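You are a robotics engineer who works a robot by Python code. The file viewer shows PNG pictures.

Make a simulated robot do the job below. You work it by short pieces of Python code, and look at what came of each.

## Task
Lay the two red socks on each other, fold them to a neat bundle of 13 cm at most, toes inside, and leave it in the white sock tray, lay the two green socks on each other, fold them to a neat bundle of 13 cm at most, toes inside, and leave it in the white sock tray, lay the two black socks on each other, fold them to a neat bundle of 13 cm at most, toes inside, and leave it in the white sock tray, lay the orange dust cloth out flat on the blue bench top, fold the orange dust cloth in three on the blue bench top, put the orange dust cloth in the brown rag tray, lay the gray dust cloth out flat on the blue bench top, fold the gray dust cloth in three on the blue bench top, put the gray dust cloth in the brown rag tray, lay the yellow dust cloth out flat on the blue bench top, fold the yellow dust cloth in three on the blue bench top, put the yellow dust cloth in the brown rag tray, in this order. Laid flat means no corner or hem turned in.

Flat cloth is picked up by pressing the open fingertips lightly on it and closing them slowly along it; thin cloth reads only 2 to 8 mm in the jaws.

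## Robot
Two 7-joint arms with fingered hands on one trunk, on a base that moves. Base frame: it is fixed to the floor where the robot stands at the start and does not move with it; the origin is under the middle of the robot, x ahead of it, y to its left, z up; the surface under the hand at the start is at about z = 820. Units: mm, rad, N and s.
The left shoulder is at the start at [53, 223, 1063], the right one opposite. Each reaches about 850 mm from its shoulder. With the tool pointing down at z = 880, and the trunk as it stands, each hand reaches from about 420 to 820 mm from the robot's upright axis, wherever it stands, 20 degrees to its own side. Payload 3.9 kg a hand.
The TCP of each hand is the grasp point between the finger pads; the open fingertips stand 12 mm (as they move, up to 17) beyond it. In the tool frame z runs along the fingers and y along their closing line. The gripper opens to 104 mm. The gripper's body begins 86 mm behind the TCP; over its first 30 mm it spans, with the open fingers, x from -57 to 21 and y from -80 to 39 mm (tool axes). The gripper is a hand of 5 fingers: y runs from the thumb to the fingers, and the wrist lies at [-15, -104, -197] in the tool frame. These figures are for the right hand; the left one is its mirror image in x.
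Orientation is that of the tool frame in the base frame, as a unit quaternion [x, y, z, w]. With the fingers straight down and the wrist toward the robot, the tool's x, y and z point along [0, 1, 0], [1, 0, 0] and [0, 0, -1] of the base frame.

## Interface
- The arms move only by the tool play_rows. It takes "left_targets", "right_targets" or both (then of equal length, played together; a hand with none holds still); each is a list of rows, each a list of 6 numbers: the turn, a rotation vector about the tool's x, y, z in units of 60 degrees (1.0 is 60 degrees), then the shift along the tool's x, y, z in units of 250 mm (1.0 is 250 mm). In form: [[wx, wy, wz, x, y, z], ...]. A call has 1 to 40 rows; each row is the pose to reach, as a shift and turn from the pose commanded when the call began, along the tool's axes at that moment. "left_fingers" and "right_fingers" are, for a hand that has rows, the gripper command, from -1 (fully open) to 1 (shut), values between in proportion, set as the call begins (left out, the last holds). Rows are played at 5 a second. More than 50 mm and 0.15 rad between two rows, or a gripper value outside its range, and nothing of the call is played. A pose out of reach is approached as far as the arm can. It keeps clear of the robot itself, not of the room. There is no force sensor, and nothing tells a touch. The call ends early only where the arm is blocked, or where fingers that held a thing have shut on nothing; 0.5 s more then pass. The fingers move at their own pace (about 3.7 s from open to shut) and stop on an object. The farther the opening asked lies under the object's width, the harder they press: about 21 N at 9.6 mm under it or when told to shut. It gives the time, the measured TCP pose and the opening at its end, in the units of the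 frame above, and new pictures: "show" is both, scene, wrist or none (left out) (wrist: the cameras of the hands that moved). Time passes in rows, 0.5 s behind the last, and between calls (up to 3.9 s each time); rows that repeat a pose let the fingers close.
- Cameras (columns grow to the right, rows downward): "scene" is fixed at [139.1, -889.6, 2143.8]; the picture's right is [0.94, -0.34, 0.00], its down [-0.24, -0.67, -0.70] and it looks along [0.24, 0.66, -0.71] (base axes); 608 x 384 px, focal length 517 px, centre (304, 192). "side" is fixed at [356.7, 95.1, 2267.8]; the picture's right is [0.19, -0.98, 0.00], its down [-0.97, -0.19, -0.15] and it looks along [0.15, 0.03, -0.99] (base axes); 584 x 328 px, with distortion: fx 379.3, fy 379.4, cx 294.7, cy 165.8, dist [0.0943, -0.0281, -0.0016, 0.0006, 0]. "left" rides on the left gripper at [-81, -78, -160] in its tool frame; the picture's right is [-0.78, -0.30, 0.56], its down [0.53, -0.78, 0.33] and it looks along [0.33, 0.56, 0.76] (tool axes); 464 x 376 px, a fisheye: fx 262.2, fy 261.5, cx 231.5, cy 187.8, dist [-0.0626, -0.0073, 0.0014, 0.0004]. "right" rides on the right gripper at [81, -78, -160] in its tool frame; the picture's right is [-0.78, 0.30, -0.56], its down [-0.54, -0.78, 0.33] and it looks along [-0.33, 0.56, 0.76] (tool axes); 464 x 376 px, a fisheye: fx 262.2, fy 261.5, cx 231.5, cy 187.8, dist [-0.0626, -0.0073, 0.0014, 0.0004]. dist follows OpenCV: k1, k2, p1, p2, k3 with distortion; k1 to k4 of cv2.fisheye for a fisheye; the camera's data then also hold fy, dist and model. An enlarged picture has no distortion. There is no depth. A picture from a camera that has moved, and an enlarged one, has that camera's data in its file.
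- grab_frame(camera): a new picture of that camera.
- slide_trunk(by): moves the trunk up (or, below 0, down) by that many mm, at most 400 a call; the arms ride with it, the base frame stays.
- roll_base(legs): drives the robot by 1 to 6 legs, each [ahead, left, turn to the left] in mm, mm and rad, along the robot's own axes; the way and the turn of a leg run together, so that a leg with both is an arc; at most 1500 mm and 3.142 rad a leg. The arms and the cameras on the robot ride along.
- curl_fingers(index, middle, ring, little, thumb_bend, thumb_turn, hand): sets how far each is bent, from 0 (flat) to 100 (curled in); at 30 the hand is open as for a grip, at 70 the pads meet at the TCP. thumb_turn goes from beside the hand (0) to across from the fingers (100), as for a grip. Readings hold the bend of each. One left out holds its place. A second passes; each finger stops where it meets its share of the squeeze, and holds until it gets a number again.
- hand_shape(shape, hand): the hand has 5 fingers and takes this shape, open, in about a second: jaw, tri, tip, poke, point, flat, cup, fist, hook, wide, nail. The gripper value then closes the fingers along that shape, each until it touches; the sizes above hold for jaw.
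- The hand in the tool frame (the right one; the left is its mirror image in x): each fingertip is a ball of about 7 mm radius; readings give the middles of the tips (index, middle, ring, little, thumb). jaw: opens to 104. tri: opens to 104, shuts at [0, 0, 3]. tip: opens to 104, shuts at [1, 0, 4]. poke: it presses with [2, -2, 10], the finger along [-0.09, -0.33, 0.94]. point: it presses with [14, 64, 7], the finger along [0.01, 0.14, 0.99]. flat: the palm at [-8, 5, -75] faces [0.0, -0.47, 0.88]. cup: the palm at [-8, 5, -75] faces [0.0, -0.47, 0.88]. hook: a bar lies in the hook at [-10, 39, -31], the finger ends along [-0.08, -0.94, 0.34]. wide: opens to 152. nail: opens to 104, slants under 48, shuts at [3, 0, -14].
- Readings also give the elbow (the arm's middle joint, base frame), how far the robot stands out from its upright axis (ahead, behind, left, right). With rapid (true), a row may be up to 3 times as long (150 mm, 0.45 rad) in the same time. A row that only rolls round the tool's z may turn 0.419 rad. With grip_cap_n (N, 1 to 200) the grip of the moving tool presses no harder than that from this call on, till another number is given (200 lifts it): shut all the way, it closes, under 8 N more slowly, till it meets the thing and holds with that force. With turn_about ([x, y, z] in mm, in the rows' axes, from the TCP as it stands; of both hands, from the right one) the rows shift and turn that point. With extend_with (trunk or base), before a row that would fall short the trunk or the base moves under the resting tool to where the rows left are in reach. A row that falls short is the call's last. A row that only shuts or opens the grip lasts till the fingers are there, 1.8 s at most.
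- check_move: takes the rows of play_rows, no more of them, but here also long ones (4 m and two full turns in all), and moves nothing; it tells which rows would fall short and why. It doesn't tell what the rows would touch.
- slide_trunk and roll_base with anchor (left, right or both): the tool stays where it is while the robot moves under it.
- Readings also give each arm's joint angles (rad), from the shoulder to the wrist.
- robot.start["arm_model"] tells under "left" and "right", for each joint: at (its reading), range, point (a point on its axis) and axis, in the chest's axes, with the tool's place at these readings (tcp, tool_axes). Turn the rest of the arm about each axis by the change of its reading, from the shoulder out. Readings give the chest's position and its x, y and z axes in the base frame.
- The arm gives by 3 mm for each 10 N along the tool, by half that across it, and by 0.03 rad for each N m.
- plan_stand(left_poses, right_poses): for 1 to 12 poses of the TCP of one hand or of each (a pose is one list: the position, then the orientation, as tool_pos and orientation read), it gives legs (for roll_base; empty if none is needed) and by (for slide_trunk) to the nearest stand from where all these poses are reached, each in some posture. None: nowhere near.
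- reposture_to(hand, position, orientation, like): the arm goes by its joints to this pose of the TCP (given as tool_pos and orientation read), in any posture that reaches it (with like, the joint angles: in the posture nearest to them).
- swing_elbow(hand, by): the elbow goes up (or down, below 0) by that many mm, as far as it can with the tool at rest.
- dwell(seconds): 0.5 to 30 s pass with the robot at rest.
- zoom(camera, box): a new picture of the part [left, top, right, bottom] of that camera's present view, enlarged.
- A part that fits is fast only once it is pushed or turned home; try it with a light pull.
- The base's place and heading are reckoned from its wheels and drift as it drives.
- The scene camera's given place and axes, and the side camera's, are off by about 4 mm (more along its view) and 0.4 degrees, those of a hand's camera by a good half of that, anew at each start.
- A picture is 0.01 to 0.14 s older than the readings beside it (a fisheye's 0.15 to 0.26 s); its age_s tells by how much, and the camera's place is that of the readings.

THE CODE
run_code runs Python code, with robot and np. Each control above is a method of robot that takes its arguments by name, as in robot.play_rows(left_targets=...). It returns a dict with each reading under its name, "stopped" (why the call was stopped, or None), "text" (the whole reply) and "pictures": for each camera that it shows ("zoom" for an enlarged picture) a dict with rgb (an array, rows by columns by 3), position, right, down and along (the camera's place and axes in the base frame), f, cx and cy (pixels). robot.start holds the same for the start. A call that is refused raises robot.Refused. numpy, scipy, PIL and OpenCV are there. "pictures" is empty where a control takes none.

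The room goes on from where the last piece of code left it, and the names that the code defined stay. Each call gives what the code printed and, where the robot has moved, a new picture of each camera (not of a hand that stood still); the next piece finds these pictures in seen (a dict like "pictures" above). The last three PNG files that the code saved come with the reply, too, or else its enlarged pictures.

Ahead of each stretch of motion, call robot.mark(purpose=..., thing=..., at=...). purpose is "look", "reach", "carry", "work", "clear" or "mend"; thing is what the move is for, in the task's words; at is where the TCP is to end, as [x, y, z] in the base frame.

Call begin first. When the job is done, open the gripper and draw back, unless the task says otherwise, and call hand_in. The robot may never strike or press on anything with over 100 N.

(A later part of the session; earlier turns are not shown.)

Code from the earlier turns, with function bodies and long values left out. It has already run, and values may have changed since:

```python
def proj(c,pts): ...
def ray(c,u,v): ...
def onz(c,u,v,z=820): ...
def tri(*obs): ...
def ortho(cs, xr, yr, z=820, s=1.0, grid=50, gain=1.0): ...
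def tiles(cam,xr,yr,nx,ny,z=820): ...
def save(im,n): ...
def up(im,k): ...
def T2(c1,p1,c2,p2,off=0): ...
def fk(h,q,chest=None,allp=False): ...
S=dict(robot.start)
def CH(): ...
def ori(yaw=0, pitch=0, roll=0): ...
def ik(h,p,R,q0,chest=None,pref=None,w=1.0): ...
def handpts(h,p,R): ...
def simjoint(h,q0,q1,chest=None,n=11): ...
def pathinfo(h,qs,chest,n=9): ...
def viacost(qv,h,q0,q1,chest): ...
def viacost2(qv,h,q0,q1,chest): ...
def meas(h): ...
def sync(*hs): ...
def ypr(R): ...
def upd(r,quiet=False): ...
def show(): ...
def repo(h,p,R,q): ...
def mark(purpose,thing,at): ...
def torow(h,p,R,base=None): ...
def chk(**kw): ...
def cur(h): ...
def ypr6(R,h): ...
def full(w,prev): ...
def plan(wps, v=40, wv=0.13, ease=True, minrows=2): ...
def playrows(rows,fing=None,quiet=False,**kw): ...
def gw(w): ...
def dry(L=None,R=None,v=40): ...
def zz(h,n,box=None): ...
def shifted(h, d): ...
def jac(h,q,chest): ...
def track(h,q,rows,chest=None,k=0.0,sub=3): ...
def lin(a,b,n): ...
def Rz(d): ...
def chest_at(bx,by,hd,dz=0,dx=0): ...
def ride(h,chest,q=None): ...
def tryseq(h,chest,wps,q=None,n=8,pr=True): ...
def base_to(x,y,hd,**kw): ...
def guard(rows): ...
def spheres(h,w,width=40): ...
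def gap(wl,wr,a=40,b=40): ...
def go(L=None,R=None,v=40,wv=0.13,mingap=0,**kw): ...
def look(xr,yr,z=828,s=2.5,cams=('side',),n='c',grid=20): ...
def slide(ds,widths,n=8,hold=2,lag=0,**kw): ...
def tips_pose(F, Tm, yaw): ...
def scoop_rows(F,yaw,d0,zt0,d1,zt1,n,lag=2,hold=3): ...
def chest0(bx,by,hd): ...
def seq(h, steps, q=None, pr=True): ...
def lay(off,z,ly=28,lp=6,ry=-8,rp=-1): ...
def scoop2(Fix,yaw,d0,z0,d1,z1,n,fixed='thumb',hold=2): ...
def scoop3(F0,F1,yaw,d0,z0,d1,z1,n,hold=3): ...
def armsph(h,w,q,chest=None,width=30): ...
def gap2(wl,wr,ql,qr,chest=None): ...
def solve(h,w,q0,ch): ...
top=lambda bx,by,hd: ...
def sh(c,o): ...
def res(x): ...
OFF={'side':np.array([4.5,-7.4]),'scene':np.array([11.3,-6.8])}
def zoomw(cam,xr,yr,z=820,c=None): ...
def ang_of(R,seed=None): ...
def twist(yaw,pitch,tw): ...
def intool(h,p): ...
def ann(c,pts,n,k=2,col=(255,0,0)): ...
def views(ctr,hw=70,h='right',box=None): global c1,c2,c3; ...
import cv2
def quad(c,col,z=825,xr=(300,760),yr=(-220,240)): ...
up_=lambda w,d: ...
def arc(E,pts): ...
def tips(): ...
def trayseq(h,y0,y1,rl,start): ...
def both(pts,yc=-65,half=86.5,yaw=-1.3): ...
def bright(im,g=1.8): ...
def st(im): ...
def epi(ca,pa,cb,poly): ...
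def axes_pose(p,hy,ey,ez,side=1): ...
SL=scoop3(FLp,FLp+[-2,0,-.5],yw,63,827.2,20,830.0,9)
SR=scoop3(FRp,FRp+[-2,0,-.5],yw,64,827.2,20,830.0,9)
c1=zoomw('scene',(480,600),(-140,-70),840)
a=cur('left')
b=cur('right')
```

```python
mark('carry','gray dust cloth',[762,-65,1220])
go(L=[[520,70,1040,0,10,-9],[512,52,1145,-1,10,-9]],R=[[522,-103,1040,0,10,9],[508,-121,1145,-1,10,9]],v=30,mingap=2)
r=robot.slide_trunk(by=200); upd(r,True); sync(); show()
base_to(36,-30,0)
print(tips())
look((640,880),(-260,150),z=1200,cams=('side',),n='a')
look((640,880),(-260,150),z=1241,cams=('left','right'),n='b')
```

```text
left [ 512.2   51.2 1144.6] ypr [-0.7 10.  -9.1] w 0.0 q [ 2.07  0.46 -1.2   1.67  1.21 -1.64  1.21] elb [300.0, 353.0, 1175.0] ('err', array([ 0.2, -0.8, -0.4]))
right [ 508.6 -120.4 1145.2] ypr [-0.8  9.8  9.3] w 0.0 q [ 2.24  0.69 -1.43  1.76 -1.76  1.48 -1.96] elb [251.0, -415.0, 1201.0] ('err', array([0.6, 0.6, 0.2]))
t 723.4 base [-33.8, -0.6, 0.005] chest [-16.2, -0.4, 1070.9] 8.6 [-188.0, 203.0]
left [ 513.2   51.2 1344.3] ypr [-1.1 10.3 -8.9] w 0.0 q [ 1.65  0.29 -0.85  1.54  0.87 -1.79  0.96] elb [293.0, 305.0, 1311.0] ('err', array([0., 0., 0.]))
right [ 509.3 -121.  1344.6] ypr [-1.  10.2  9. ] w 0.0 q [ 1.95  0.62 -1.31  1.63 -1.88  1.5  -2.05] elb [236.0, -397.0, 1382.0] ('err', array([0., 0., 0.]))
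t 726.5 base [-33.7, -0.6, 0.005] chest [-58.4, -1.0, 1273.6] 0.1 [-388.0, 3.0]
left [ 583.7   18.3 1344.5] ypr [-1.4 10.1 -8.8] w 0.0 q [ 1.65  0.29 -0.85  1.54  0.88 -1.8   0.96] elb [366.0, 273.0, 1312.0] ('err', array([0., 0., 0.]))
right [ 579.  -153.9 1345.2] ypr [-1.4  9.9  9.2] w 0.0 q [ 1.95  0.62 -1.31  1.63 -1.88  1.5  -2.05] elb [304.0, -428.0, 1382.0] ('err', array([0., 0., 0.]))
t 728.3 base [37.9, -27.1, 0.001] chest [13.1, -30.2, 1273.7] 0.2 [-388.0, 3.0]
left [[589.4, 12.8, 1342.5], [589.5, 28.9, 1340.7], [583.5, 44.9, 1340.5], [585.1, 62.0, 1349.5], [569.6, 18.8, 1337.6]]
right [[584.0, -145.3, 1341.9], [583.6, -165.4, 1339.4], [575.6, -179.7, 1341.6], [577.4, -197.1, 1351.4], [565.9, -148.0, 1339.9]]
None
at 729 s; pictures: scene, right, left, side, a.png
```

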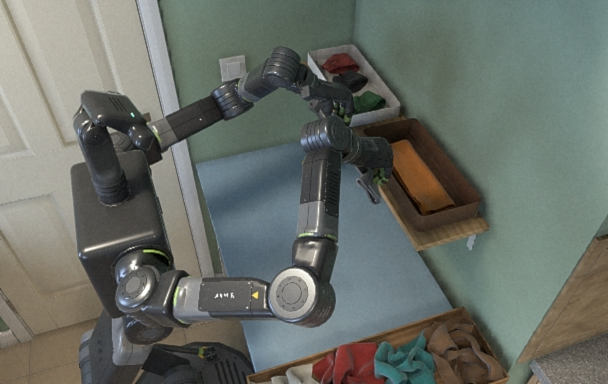

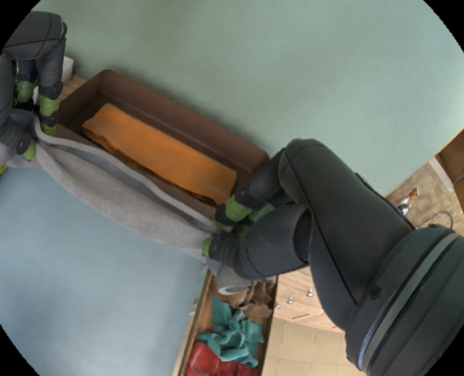

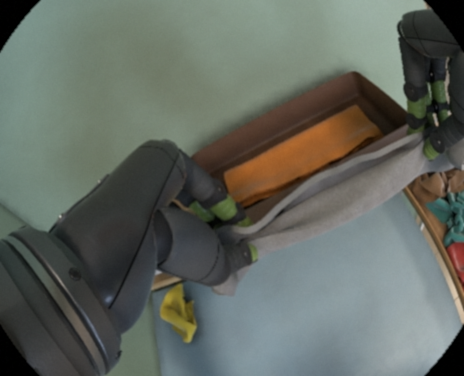

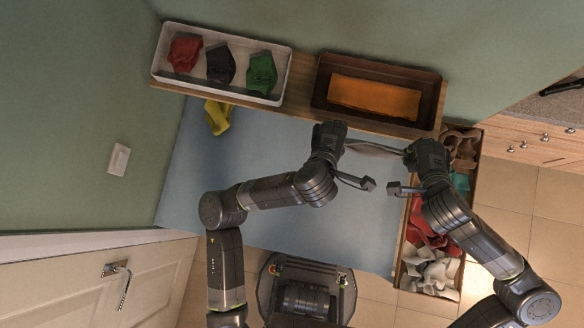

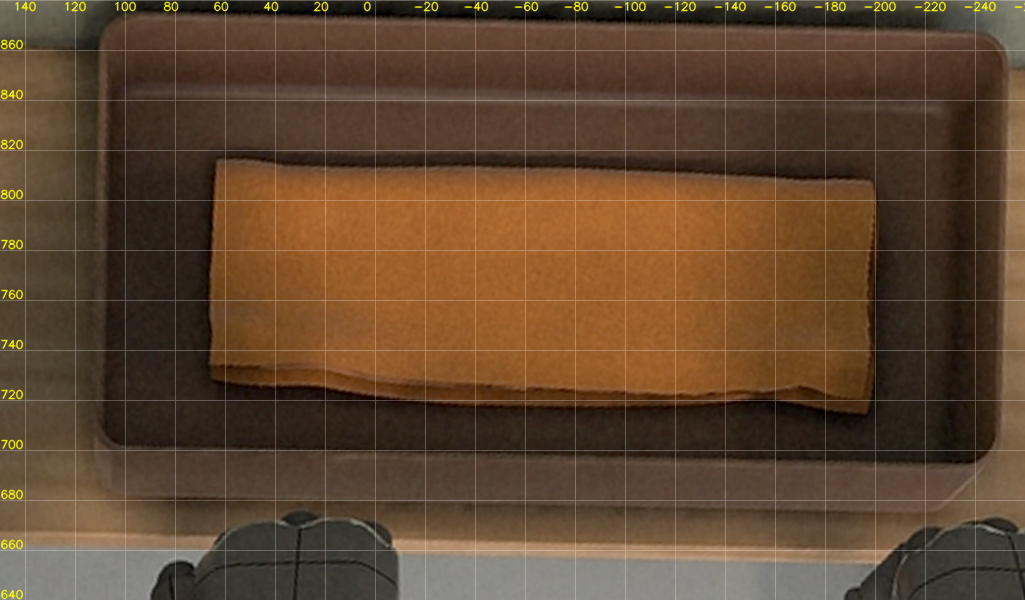

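```python
ims=look((640,880),(-260,150),z=1241,cams=('left','right'),n='d')
print([i.shape for i in ims])
zl=zz('left','e',[200,60,464,300]); zr=zz('right','f',[0,60,264,300])
```

```text
[(600, 1025, 3), (600, 1025, 3)]
at 729 s; pictures: e.png, f.png
```

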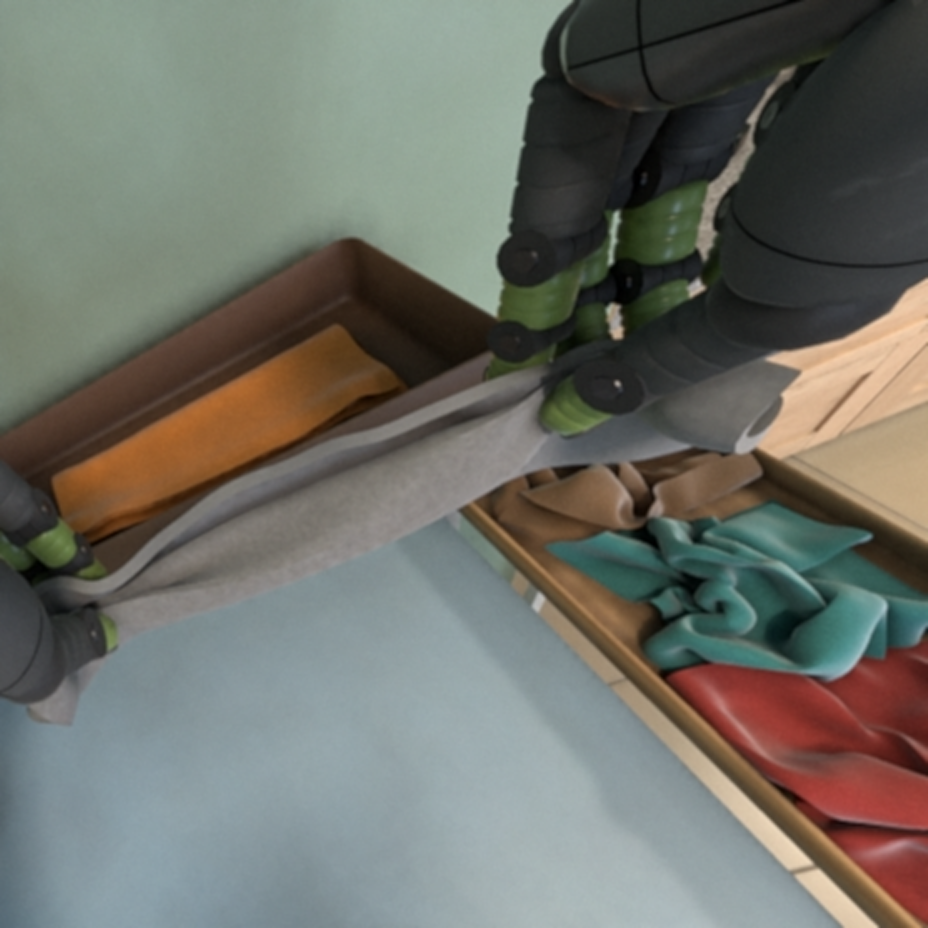

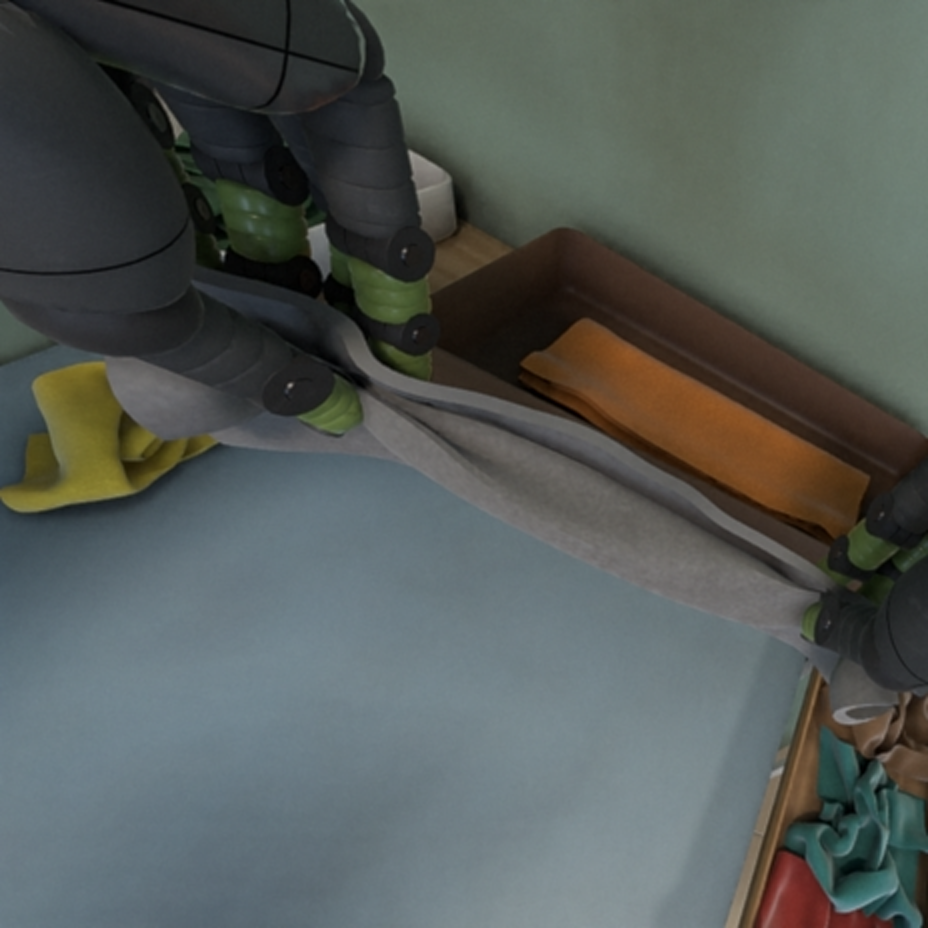

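```python
save(np.vstack([cv2.resize(i,None,fx=.8,fy=.8) for i in ims]),'d')
views((582,-68,1320),hw=55,h=None)
```

```text
at 729 s; pictures: d.png, a.png, b.png
```

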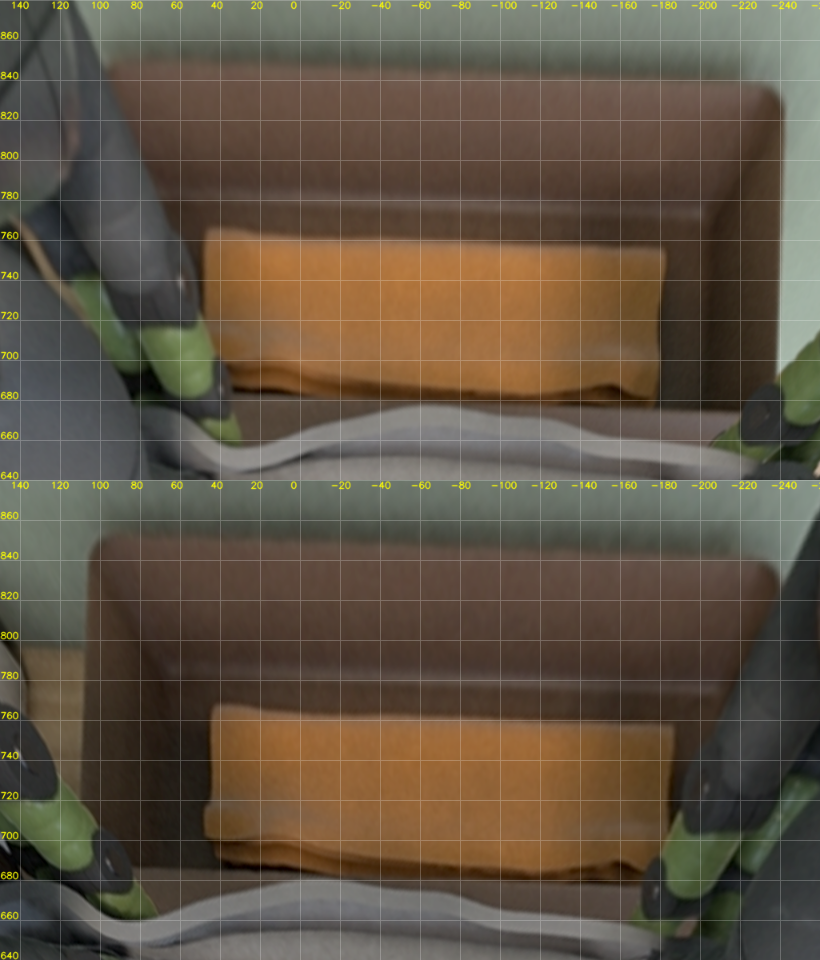

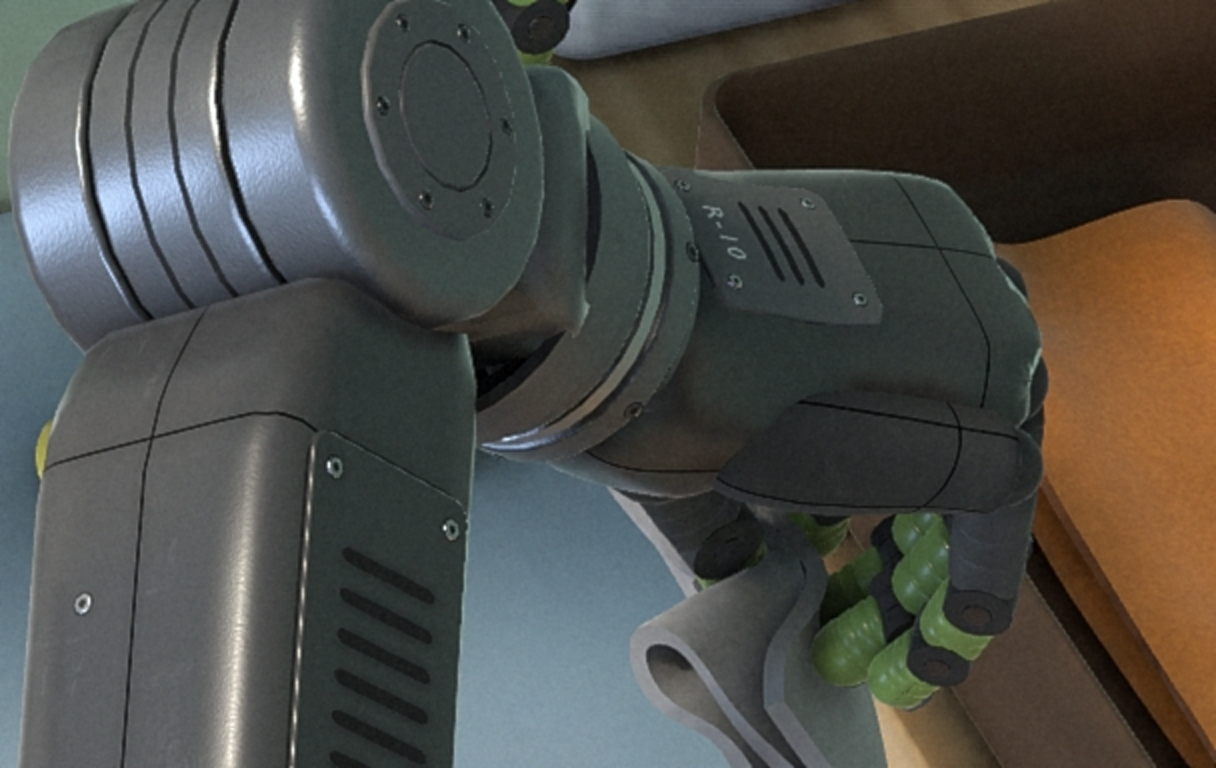

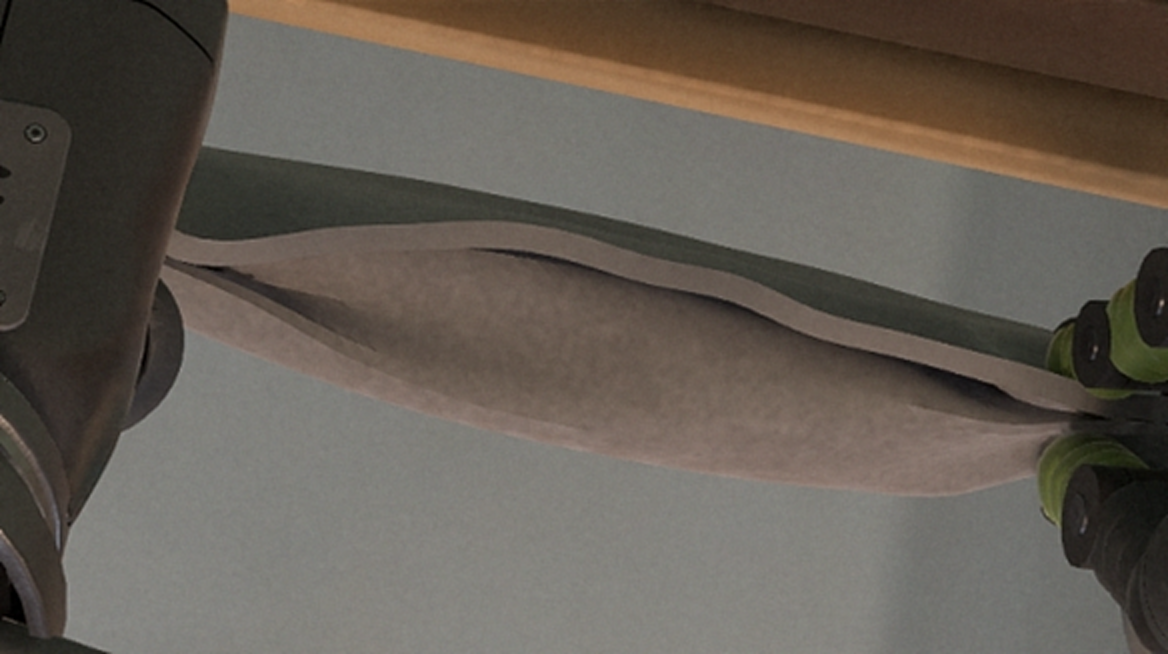

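```python
mark('carry','gray dust cloth',[757,-66,1220])
go(**both([(700,1346,18),(785,1318,25),(803,1272,26),(793,1249,24),(775,1231,18),(758,1220,12)],yc=-66),v=[28,22,14,9,8,7])
print(tips())
look((640,880),(-260,150),z=1210,cams=('side',),n='a')
zl=zz('left','e',[150,80,464,340]); zr=zz('right','f',[0,80,314,340])
```

```text
left [ 760.2   20.1 1221.2] ypr [-1.3 12.2 -9.7] w 0.0 q [ 1.52  0.12 -0.93  0.86  0.71 -1.21  0.66] elb [377.0, 215.0, 1271.0] ('err', array([ 0.2, -0.4,  1.2]))
right [ 756.7 -151.9 1221.4] ypr [-1.3 12.   9.5] w 0.0 q [ 1.7   0.36 -1.42  0.98 -2.03  1.05 -2.34] elb [359.0, -349.0, 1320.0] ('err', array([0.7, 0.6, 1.4]))
t 734.1 base [37.6, -27.0, 0.001] chest [12.9, -29.7, 1275.3] 0.2 [-388.0, 3.0]
left [[766.4, 13.3, 1217.8], [766.1, 30.7, 1217.4], [760.0, 46.6, 1216.7], [761.0, 63.8, 1225.6], [747.8, 20.6, 1214.2]]
right [[761.8, -143.3, 1218.3], [761.4, -163.4, 1215.7], [753.4, -177.6, 1217.5], [754.7, -195.1, 1227.3], [744.8, -146.6, 1215.8]]
None
at 734 s; pictures: scene, right, left, side, a.png, e.png, f.png
```

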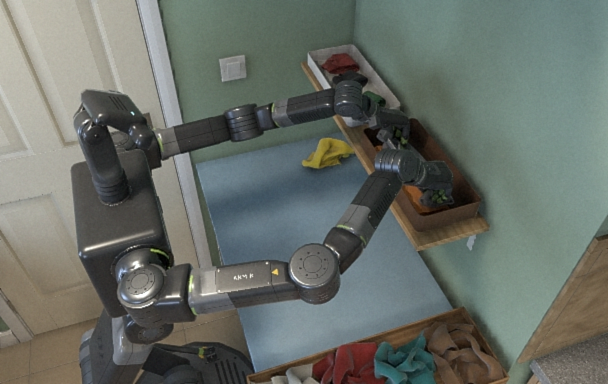

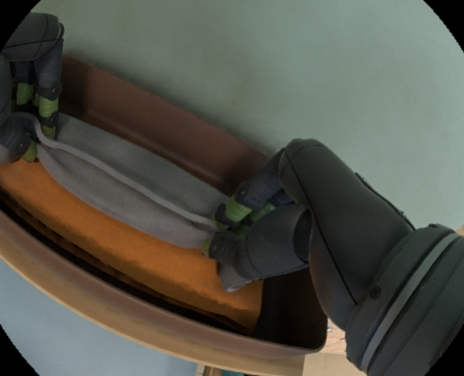

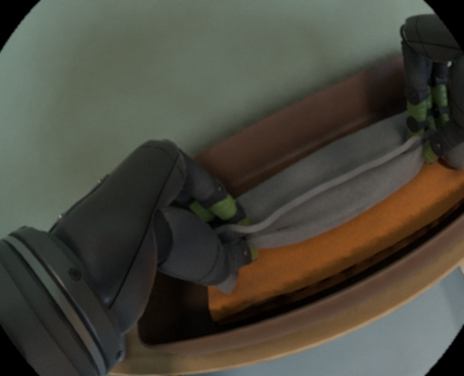

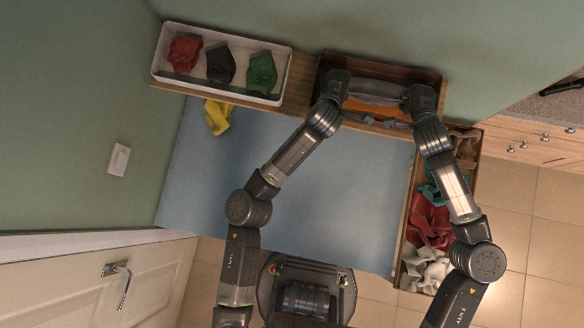

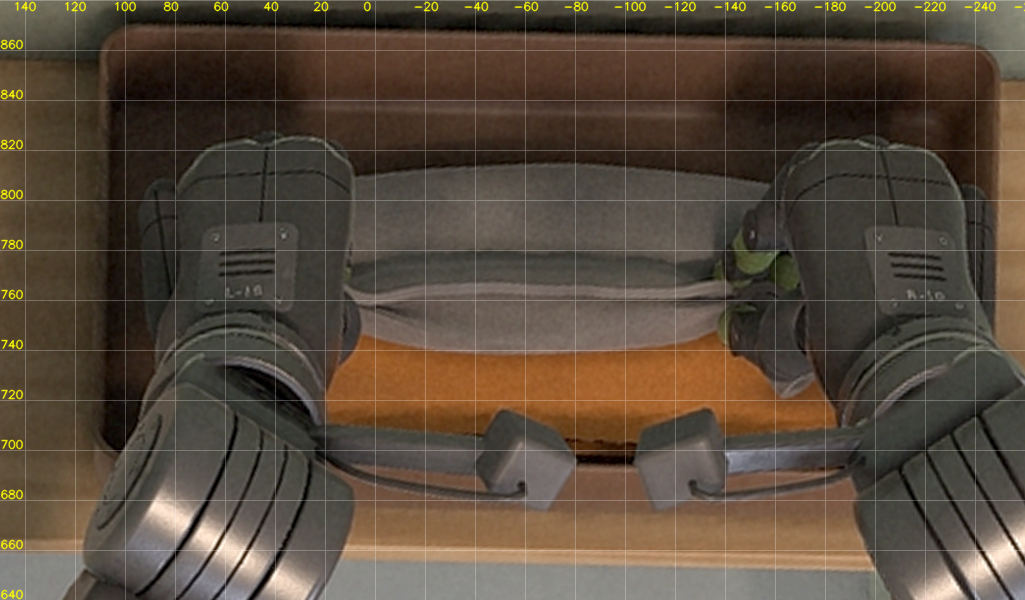

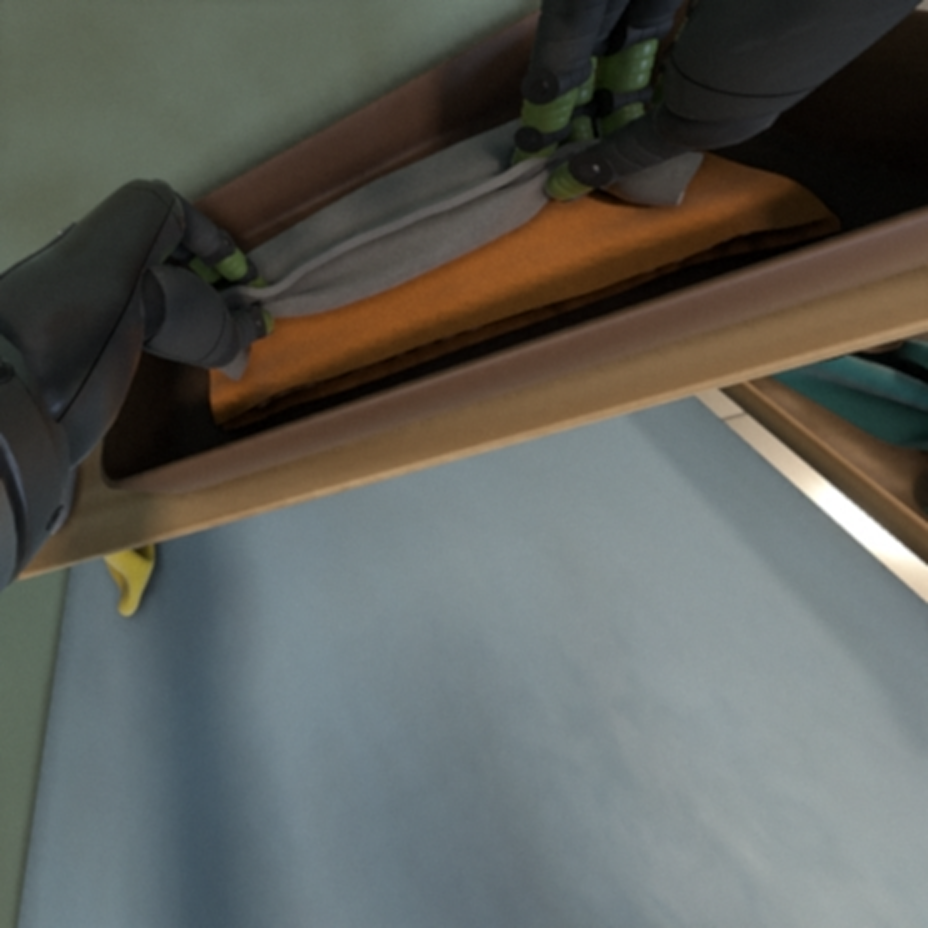

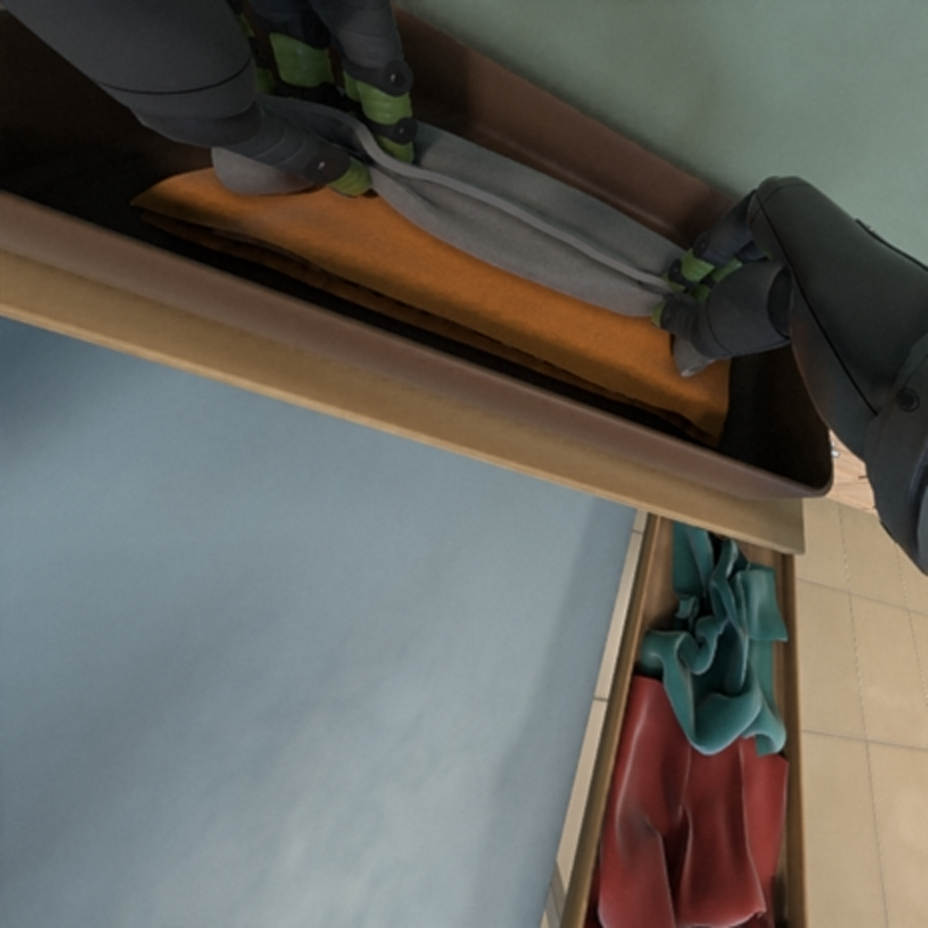

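```python
mark('clear','gray dust cloth',[575,-65,1330])
go(**both([(746,1224,8),(738,1239,5),(732,1264,5),(722,1296,6)],yc=-66),v=[3,5,9,14],wl=28,wr=28)
go(**both([(660,1320,8),(575,1330,10)],half=100),v=30)
look((640,880),(-260,150),z=1215,cams=('side',),n='a')
z=zoomw('scene',(670,860),(-250,120),1215); save(up(z['rgb'],2),'b')
zr=zz('right','f',[20,60,284,280])
```

```text
left [ 723.6   21.5 1296.3] ypr [-1.3  5.9 -9.1] w 25.1 q [ 1.68  0.08 -0.86  0.79  0.81 -1.43  0.59] elb [374.0, 204.0, 1324.0] ('err', array([-0.4,  1. ,  0.3]))
right [ 720.5 -151.8 1295.7] ypr [-1.3  6.2  9.2] w 29.0 q [ 1.84  0.34 -1.37  0.94 -1.88  1.26 -2.44] elb [352.0, -342.0, 1364.0] ('err', array([ 0.5,  0.7, -0.3]))
t 738.3 base [37.5, -27.0, 0.001] chest [13.0, -29.7, 1275.2] 0.2 [-388.0, 3.0]
left [ 576.5   37.  1329.6] ypr [-1.3  9.9 -8.9] w 25.1 q [ 1.6   0.35 -0.83  1.62  0.89 -1.81  0.97] elb [362.0, 292.0, 1297.0] ('err', array([-0.8,  2. , -0.4]))
right [ 572.6 -164.  1329.7] ypr [-1.3 10.   8.9] w 28.7 q [ 1.93  0.67 -1.32  1.69 -1.89  1.48 -2.04] elb [298.0, -442.0, 1374.0] ('err', array([-0.1,  1. , -0.3]))
t 740.9 base [37.5, -27.0, 0.001] chest [11.8, -29.7, 1273.9] 0.1 [-388.0, 3.0]
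at 741 s; pictures: scene, right, left, side, a.png, b.png, f.png
```

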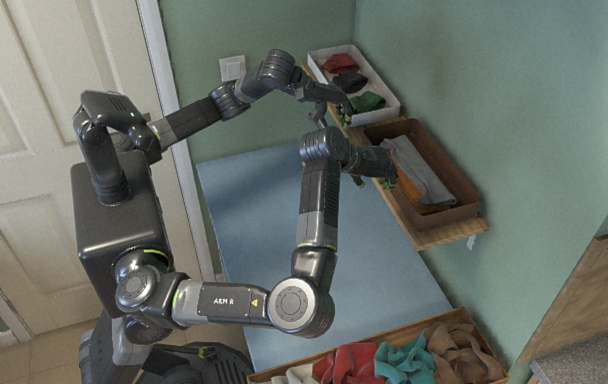

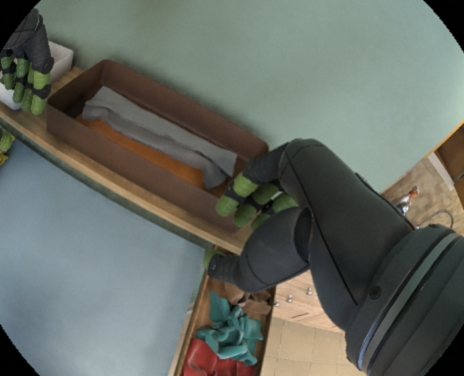

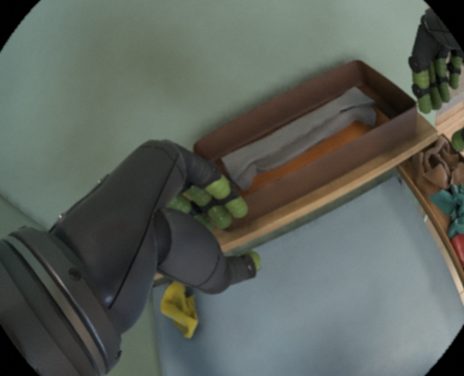

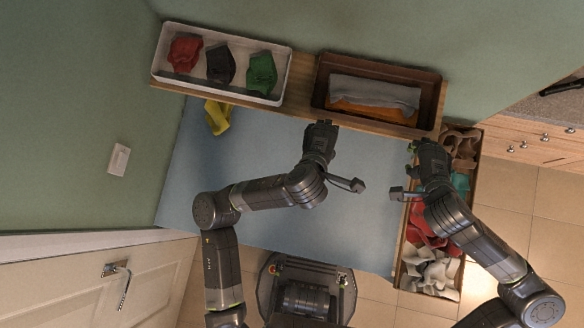

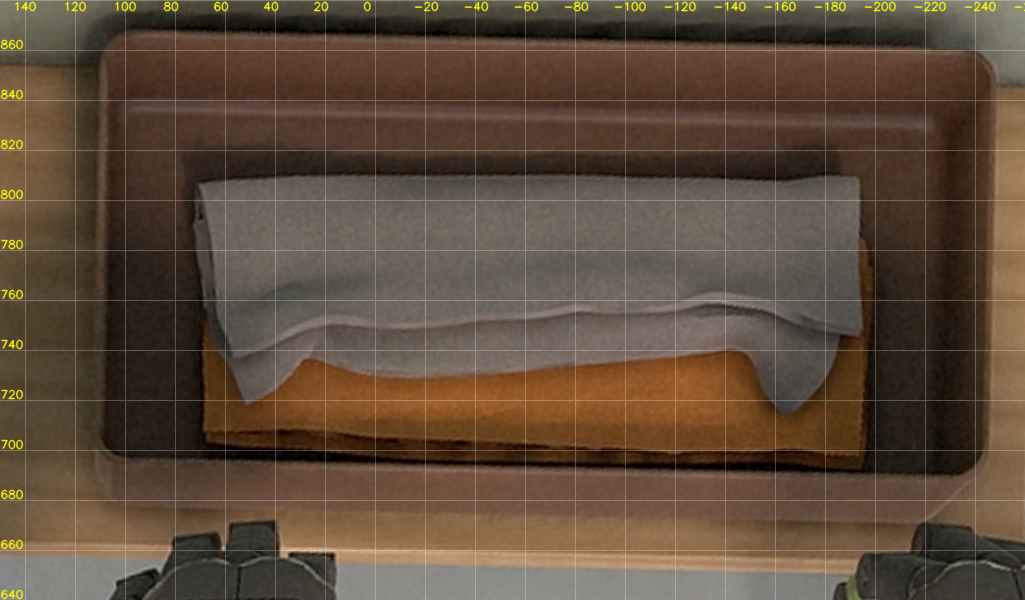

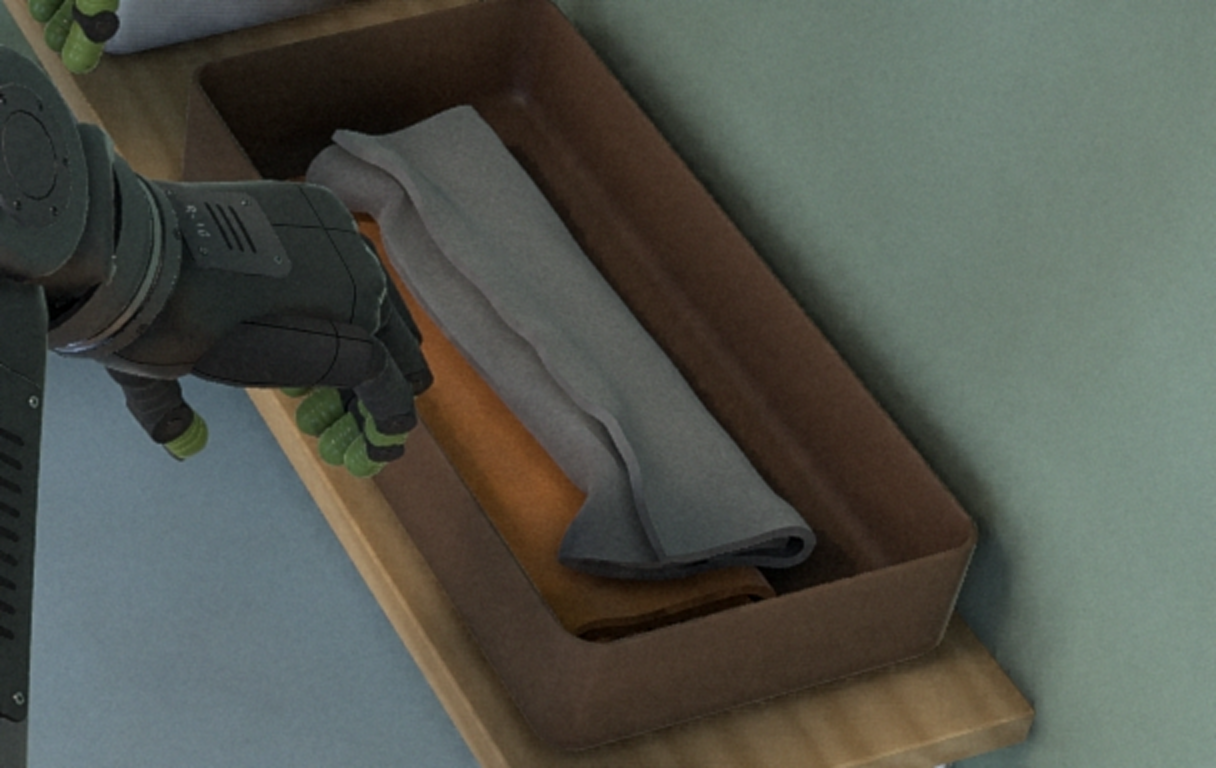

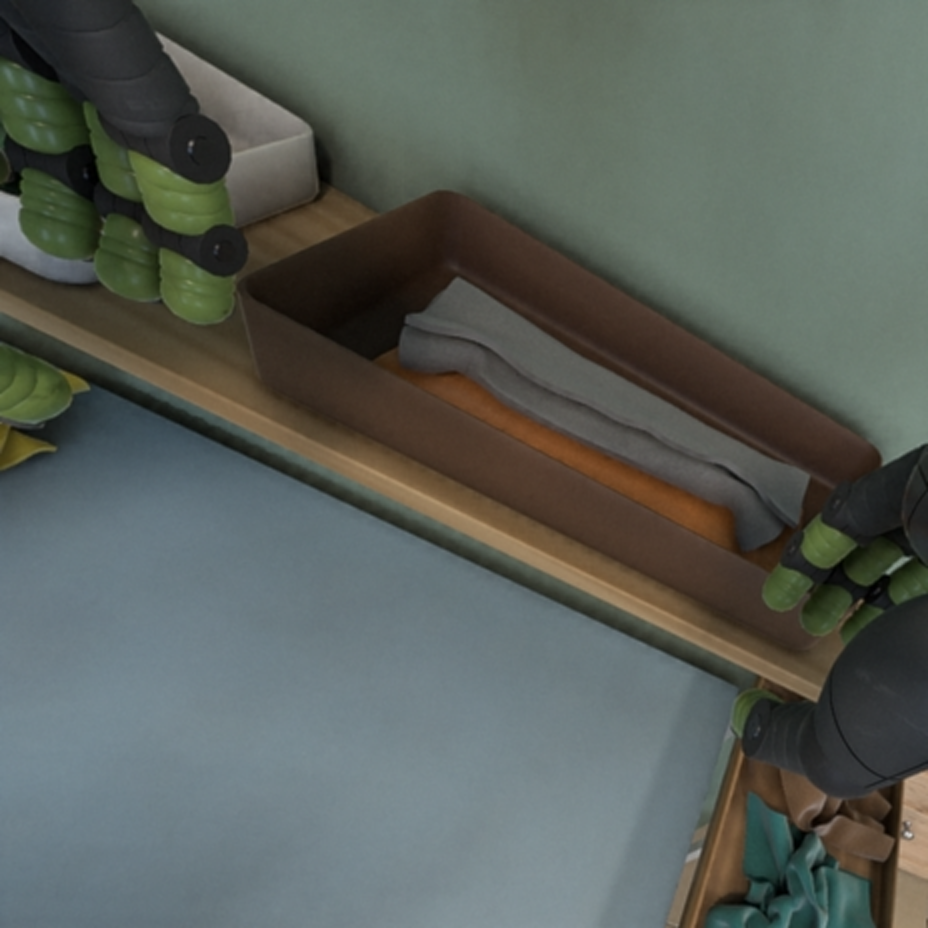

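```python
show()
z1=zoomw('scene',(700,830),(-210,-110),1215); save(up(st(z1['rgb']),2),'a')
z2=robot.zoom(camera='left',box=[290,70,400,170])['pictures']['zoom']; save(up(st(z2['rgb']),2),'b')
z3=robot.zoom(camera='right',box=[65,70,175,170])['pictures']['zoom']; save(up(st(z3['rgb']),2),'c')
print(z1['rgb'].shape,z2['rgb'].shape)
```

```text
left [ 576.5   37.  1329.6] ypr [-1.3  9.9 -8.9] w 25.1 q [ 1.6   0.35 -0.83  1.62  0.89 -1.81  0.97] elb [362.0, 292.0, 1297.0] ('err', array([-0.8,  2. , -0.4]))
right [ 572.6 -164.  1329.7] ypr [-1.3 10.   8.9] w 28.7 q [ 1.93  0.67 -1.32  1.69 -1.89  1.48 -2.04] elb [298.0, -442.0, 1374.0] ('err', array([-0.1,  1. , -0.3]))
t 740.9 base [37.5, -27.0, 0.001] chest [11.8, -29.7, 1273.9] 0.1 [-388.0, 3.0]
(384, 608, 3) (464, 464, 3)
at 741 s; pictures: a.png, b.png, c.png
```

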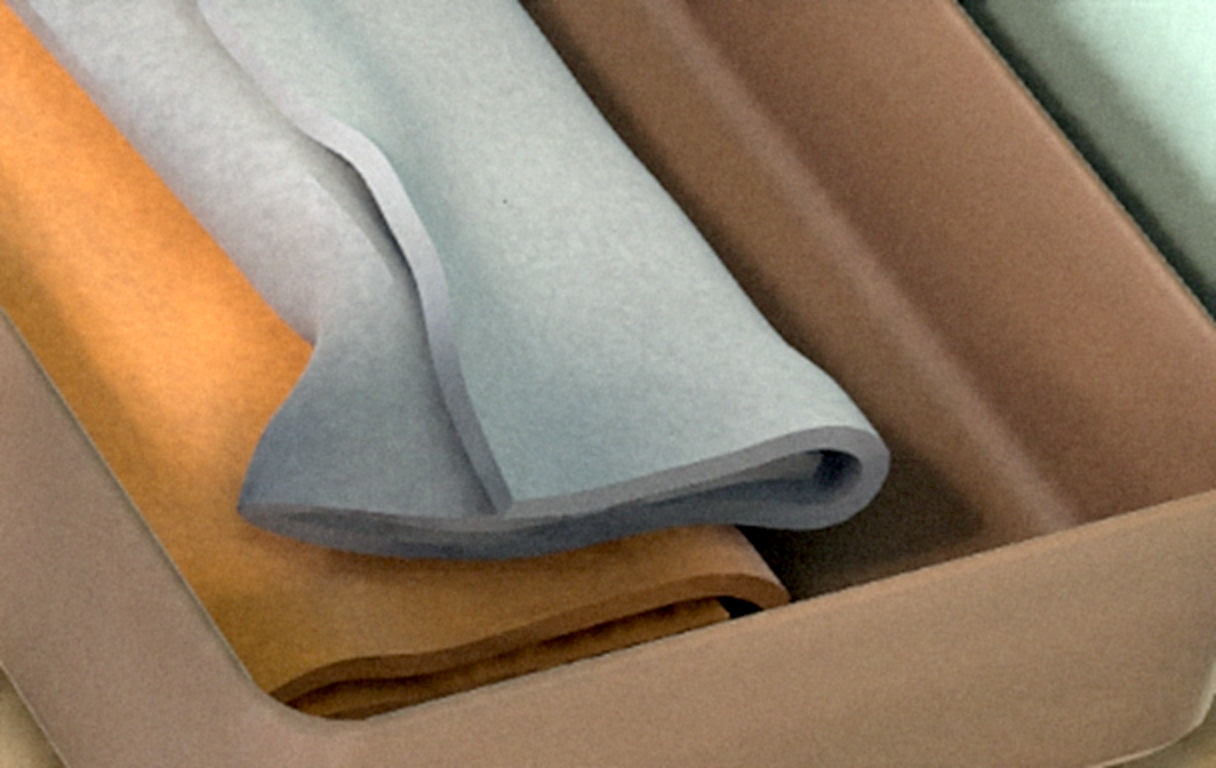

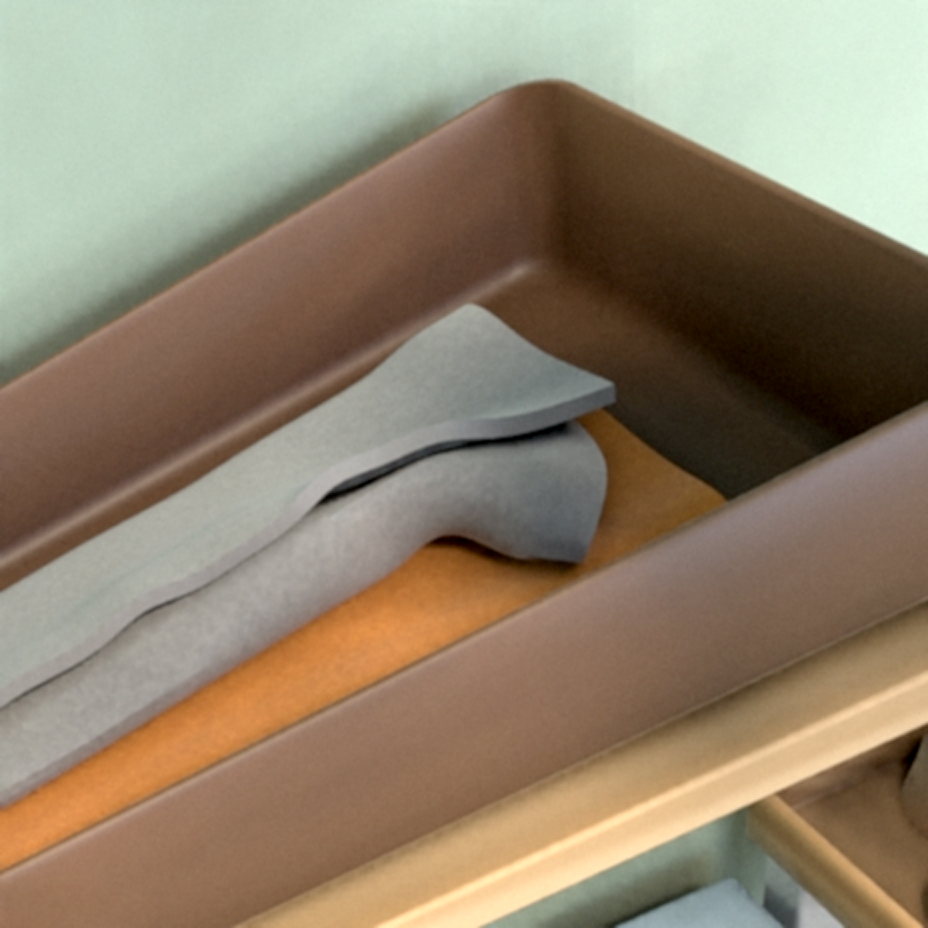

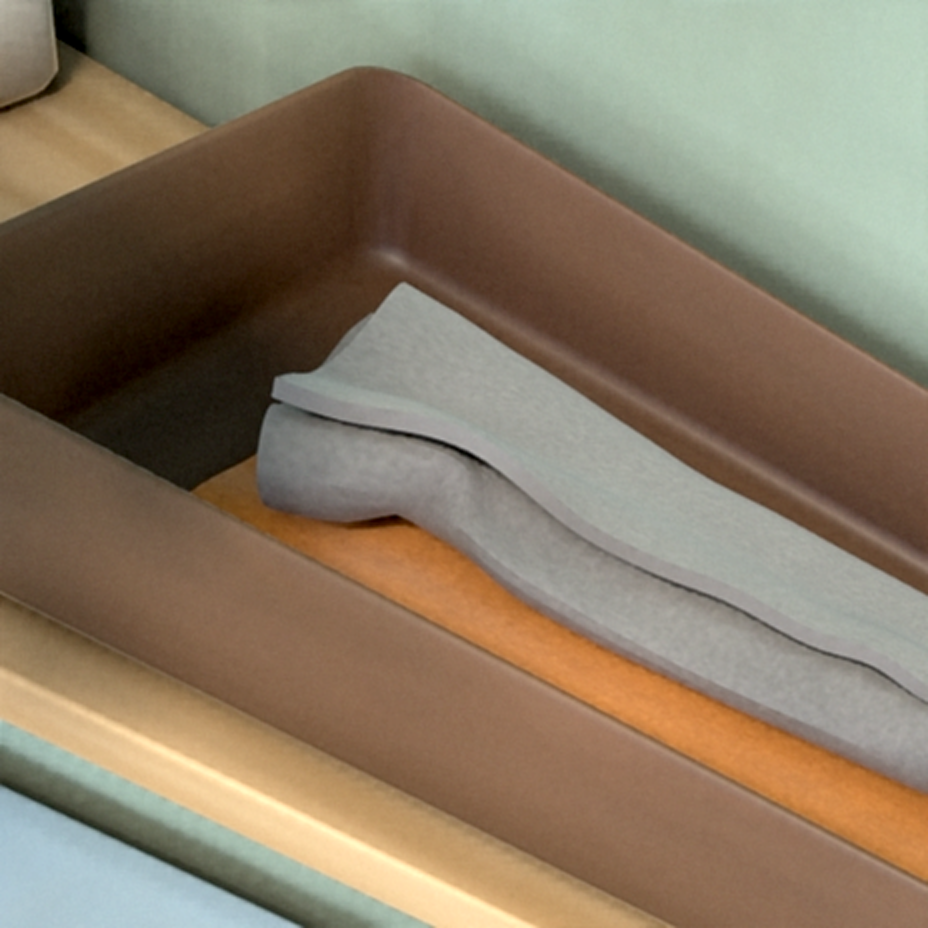

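```python
ims=look((680,840),(-220,90),z=1210,s=3.5,cams=('side','scene','left','right'),n='z',grid=20)
save(np.vstack([ims[0],ims[1]]),'a'); save(np.vstack([ims[2],ims[3]]),'b')
for c in ('left','right'): print(c, np.round(robot.grab_frame(camera=c)['pictures'][c]['position'],1))
print(OFF)
```

```text
left [ 470.8  -19.2 1483.7]
right [ 468.4 -103.9 1484.3]
{'side': array([ 4.5, -7.4]), 'scene': array([11.3, -6.8])}
at 741 s; pictures: a.png, b.png
```

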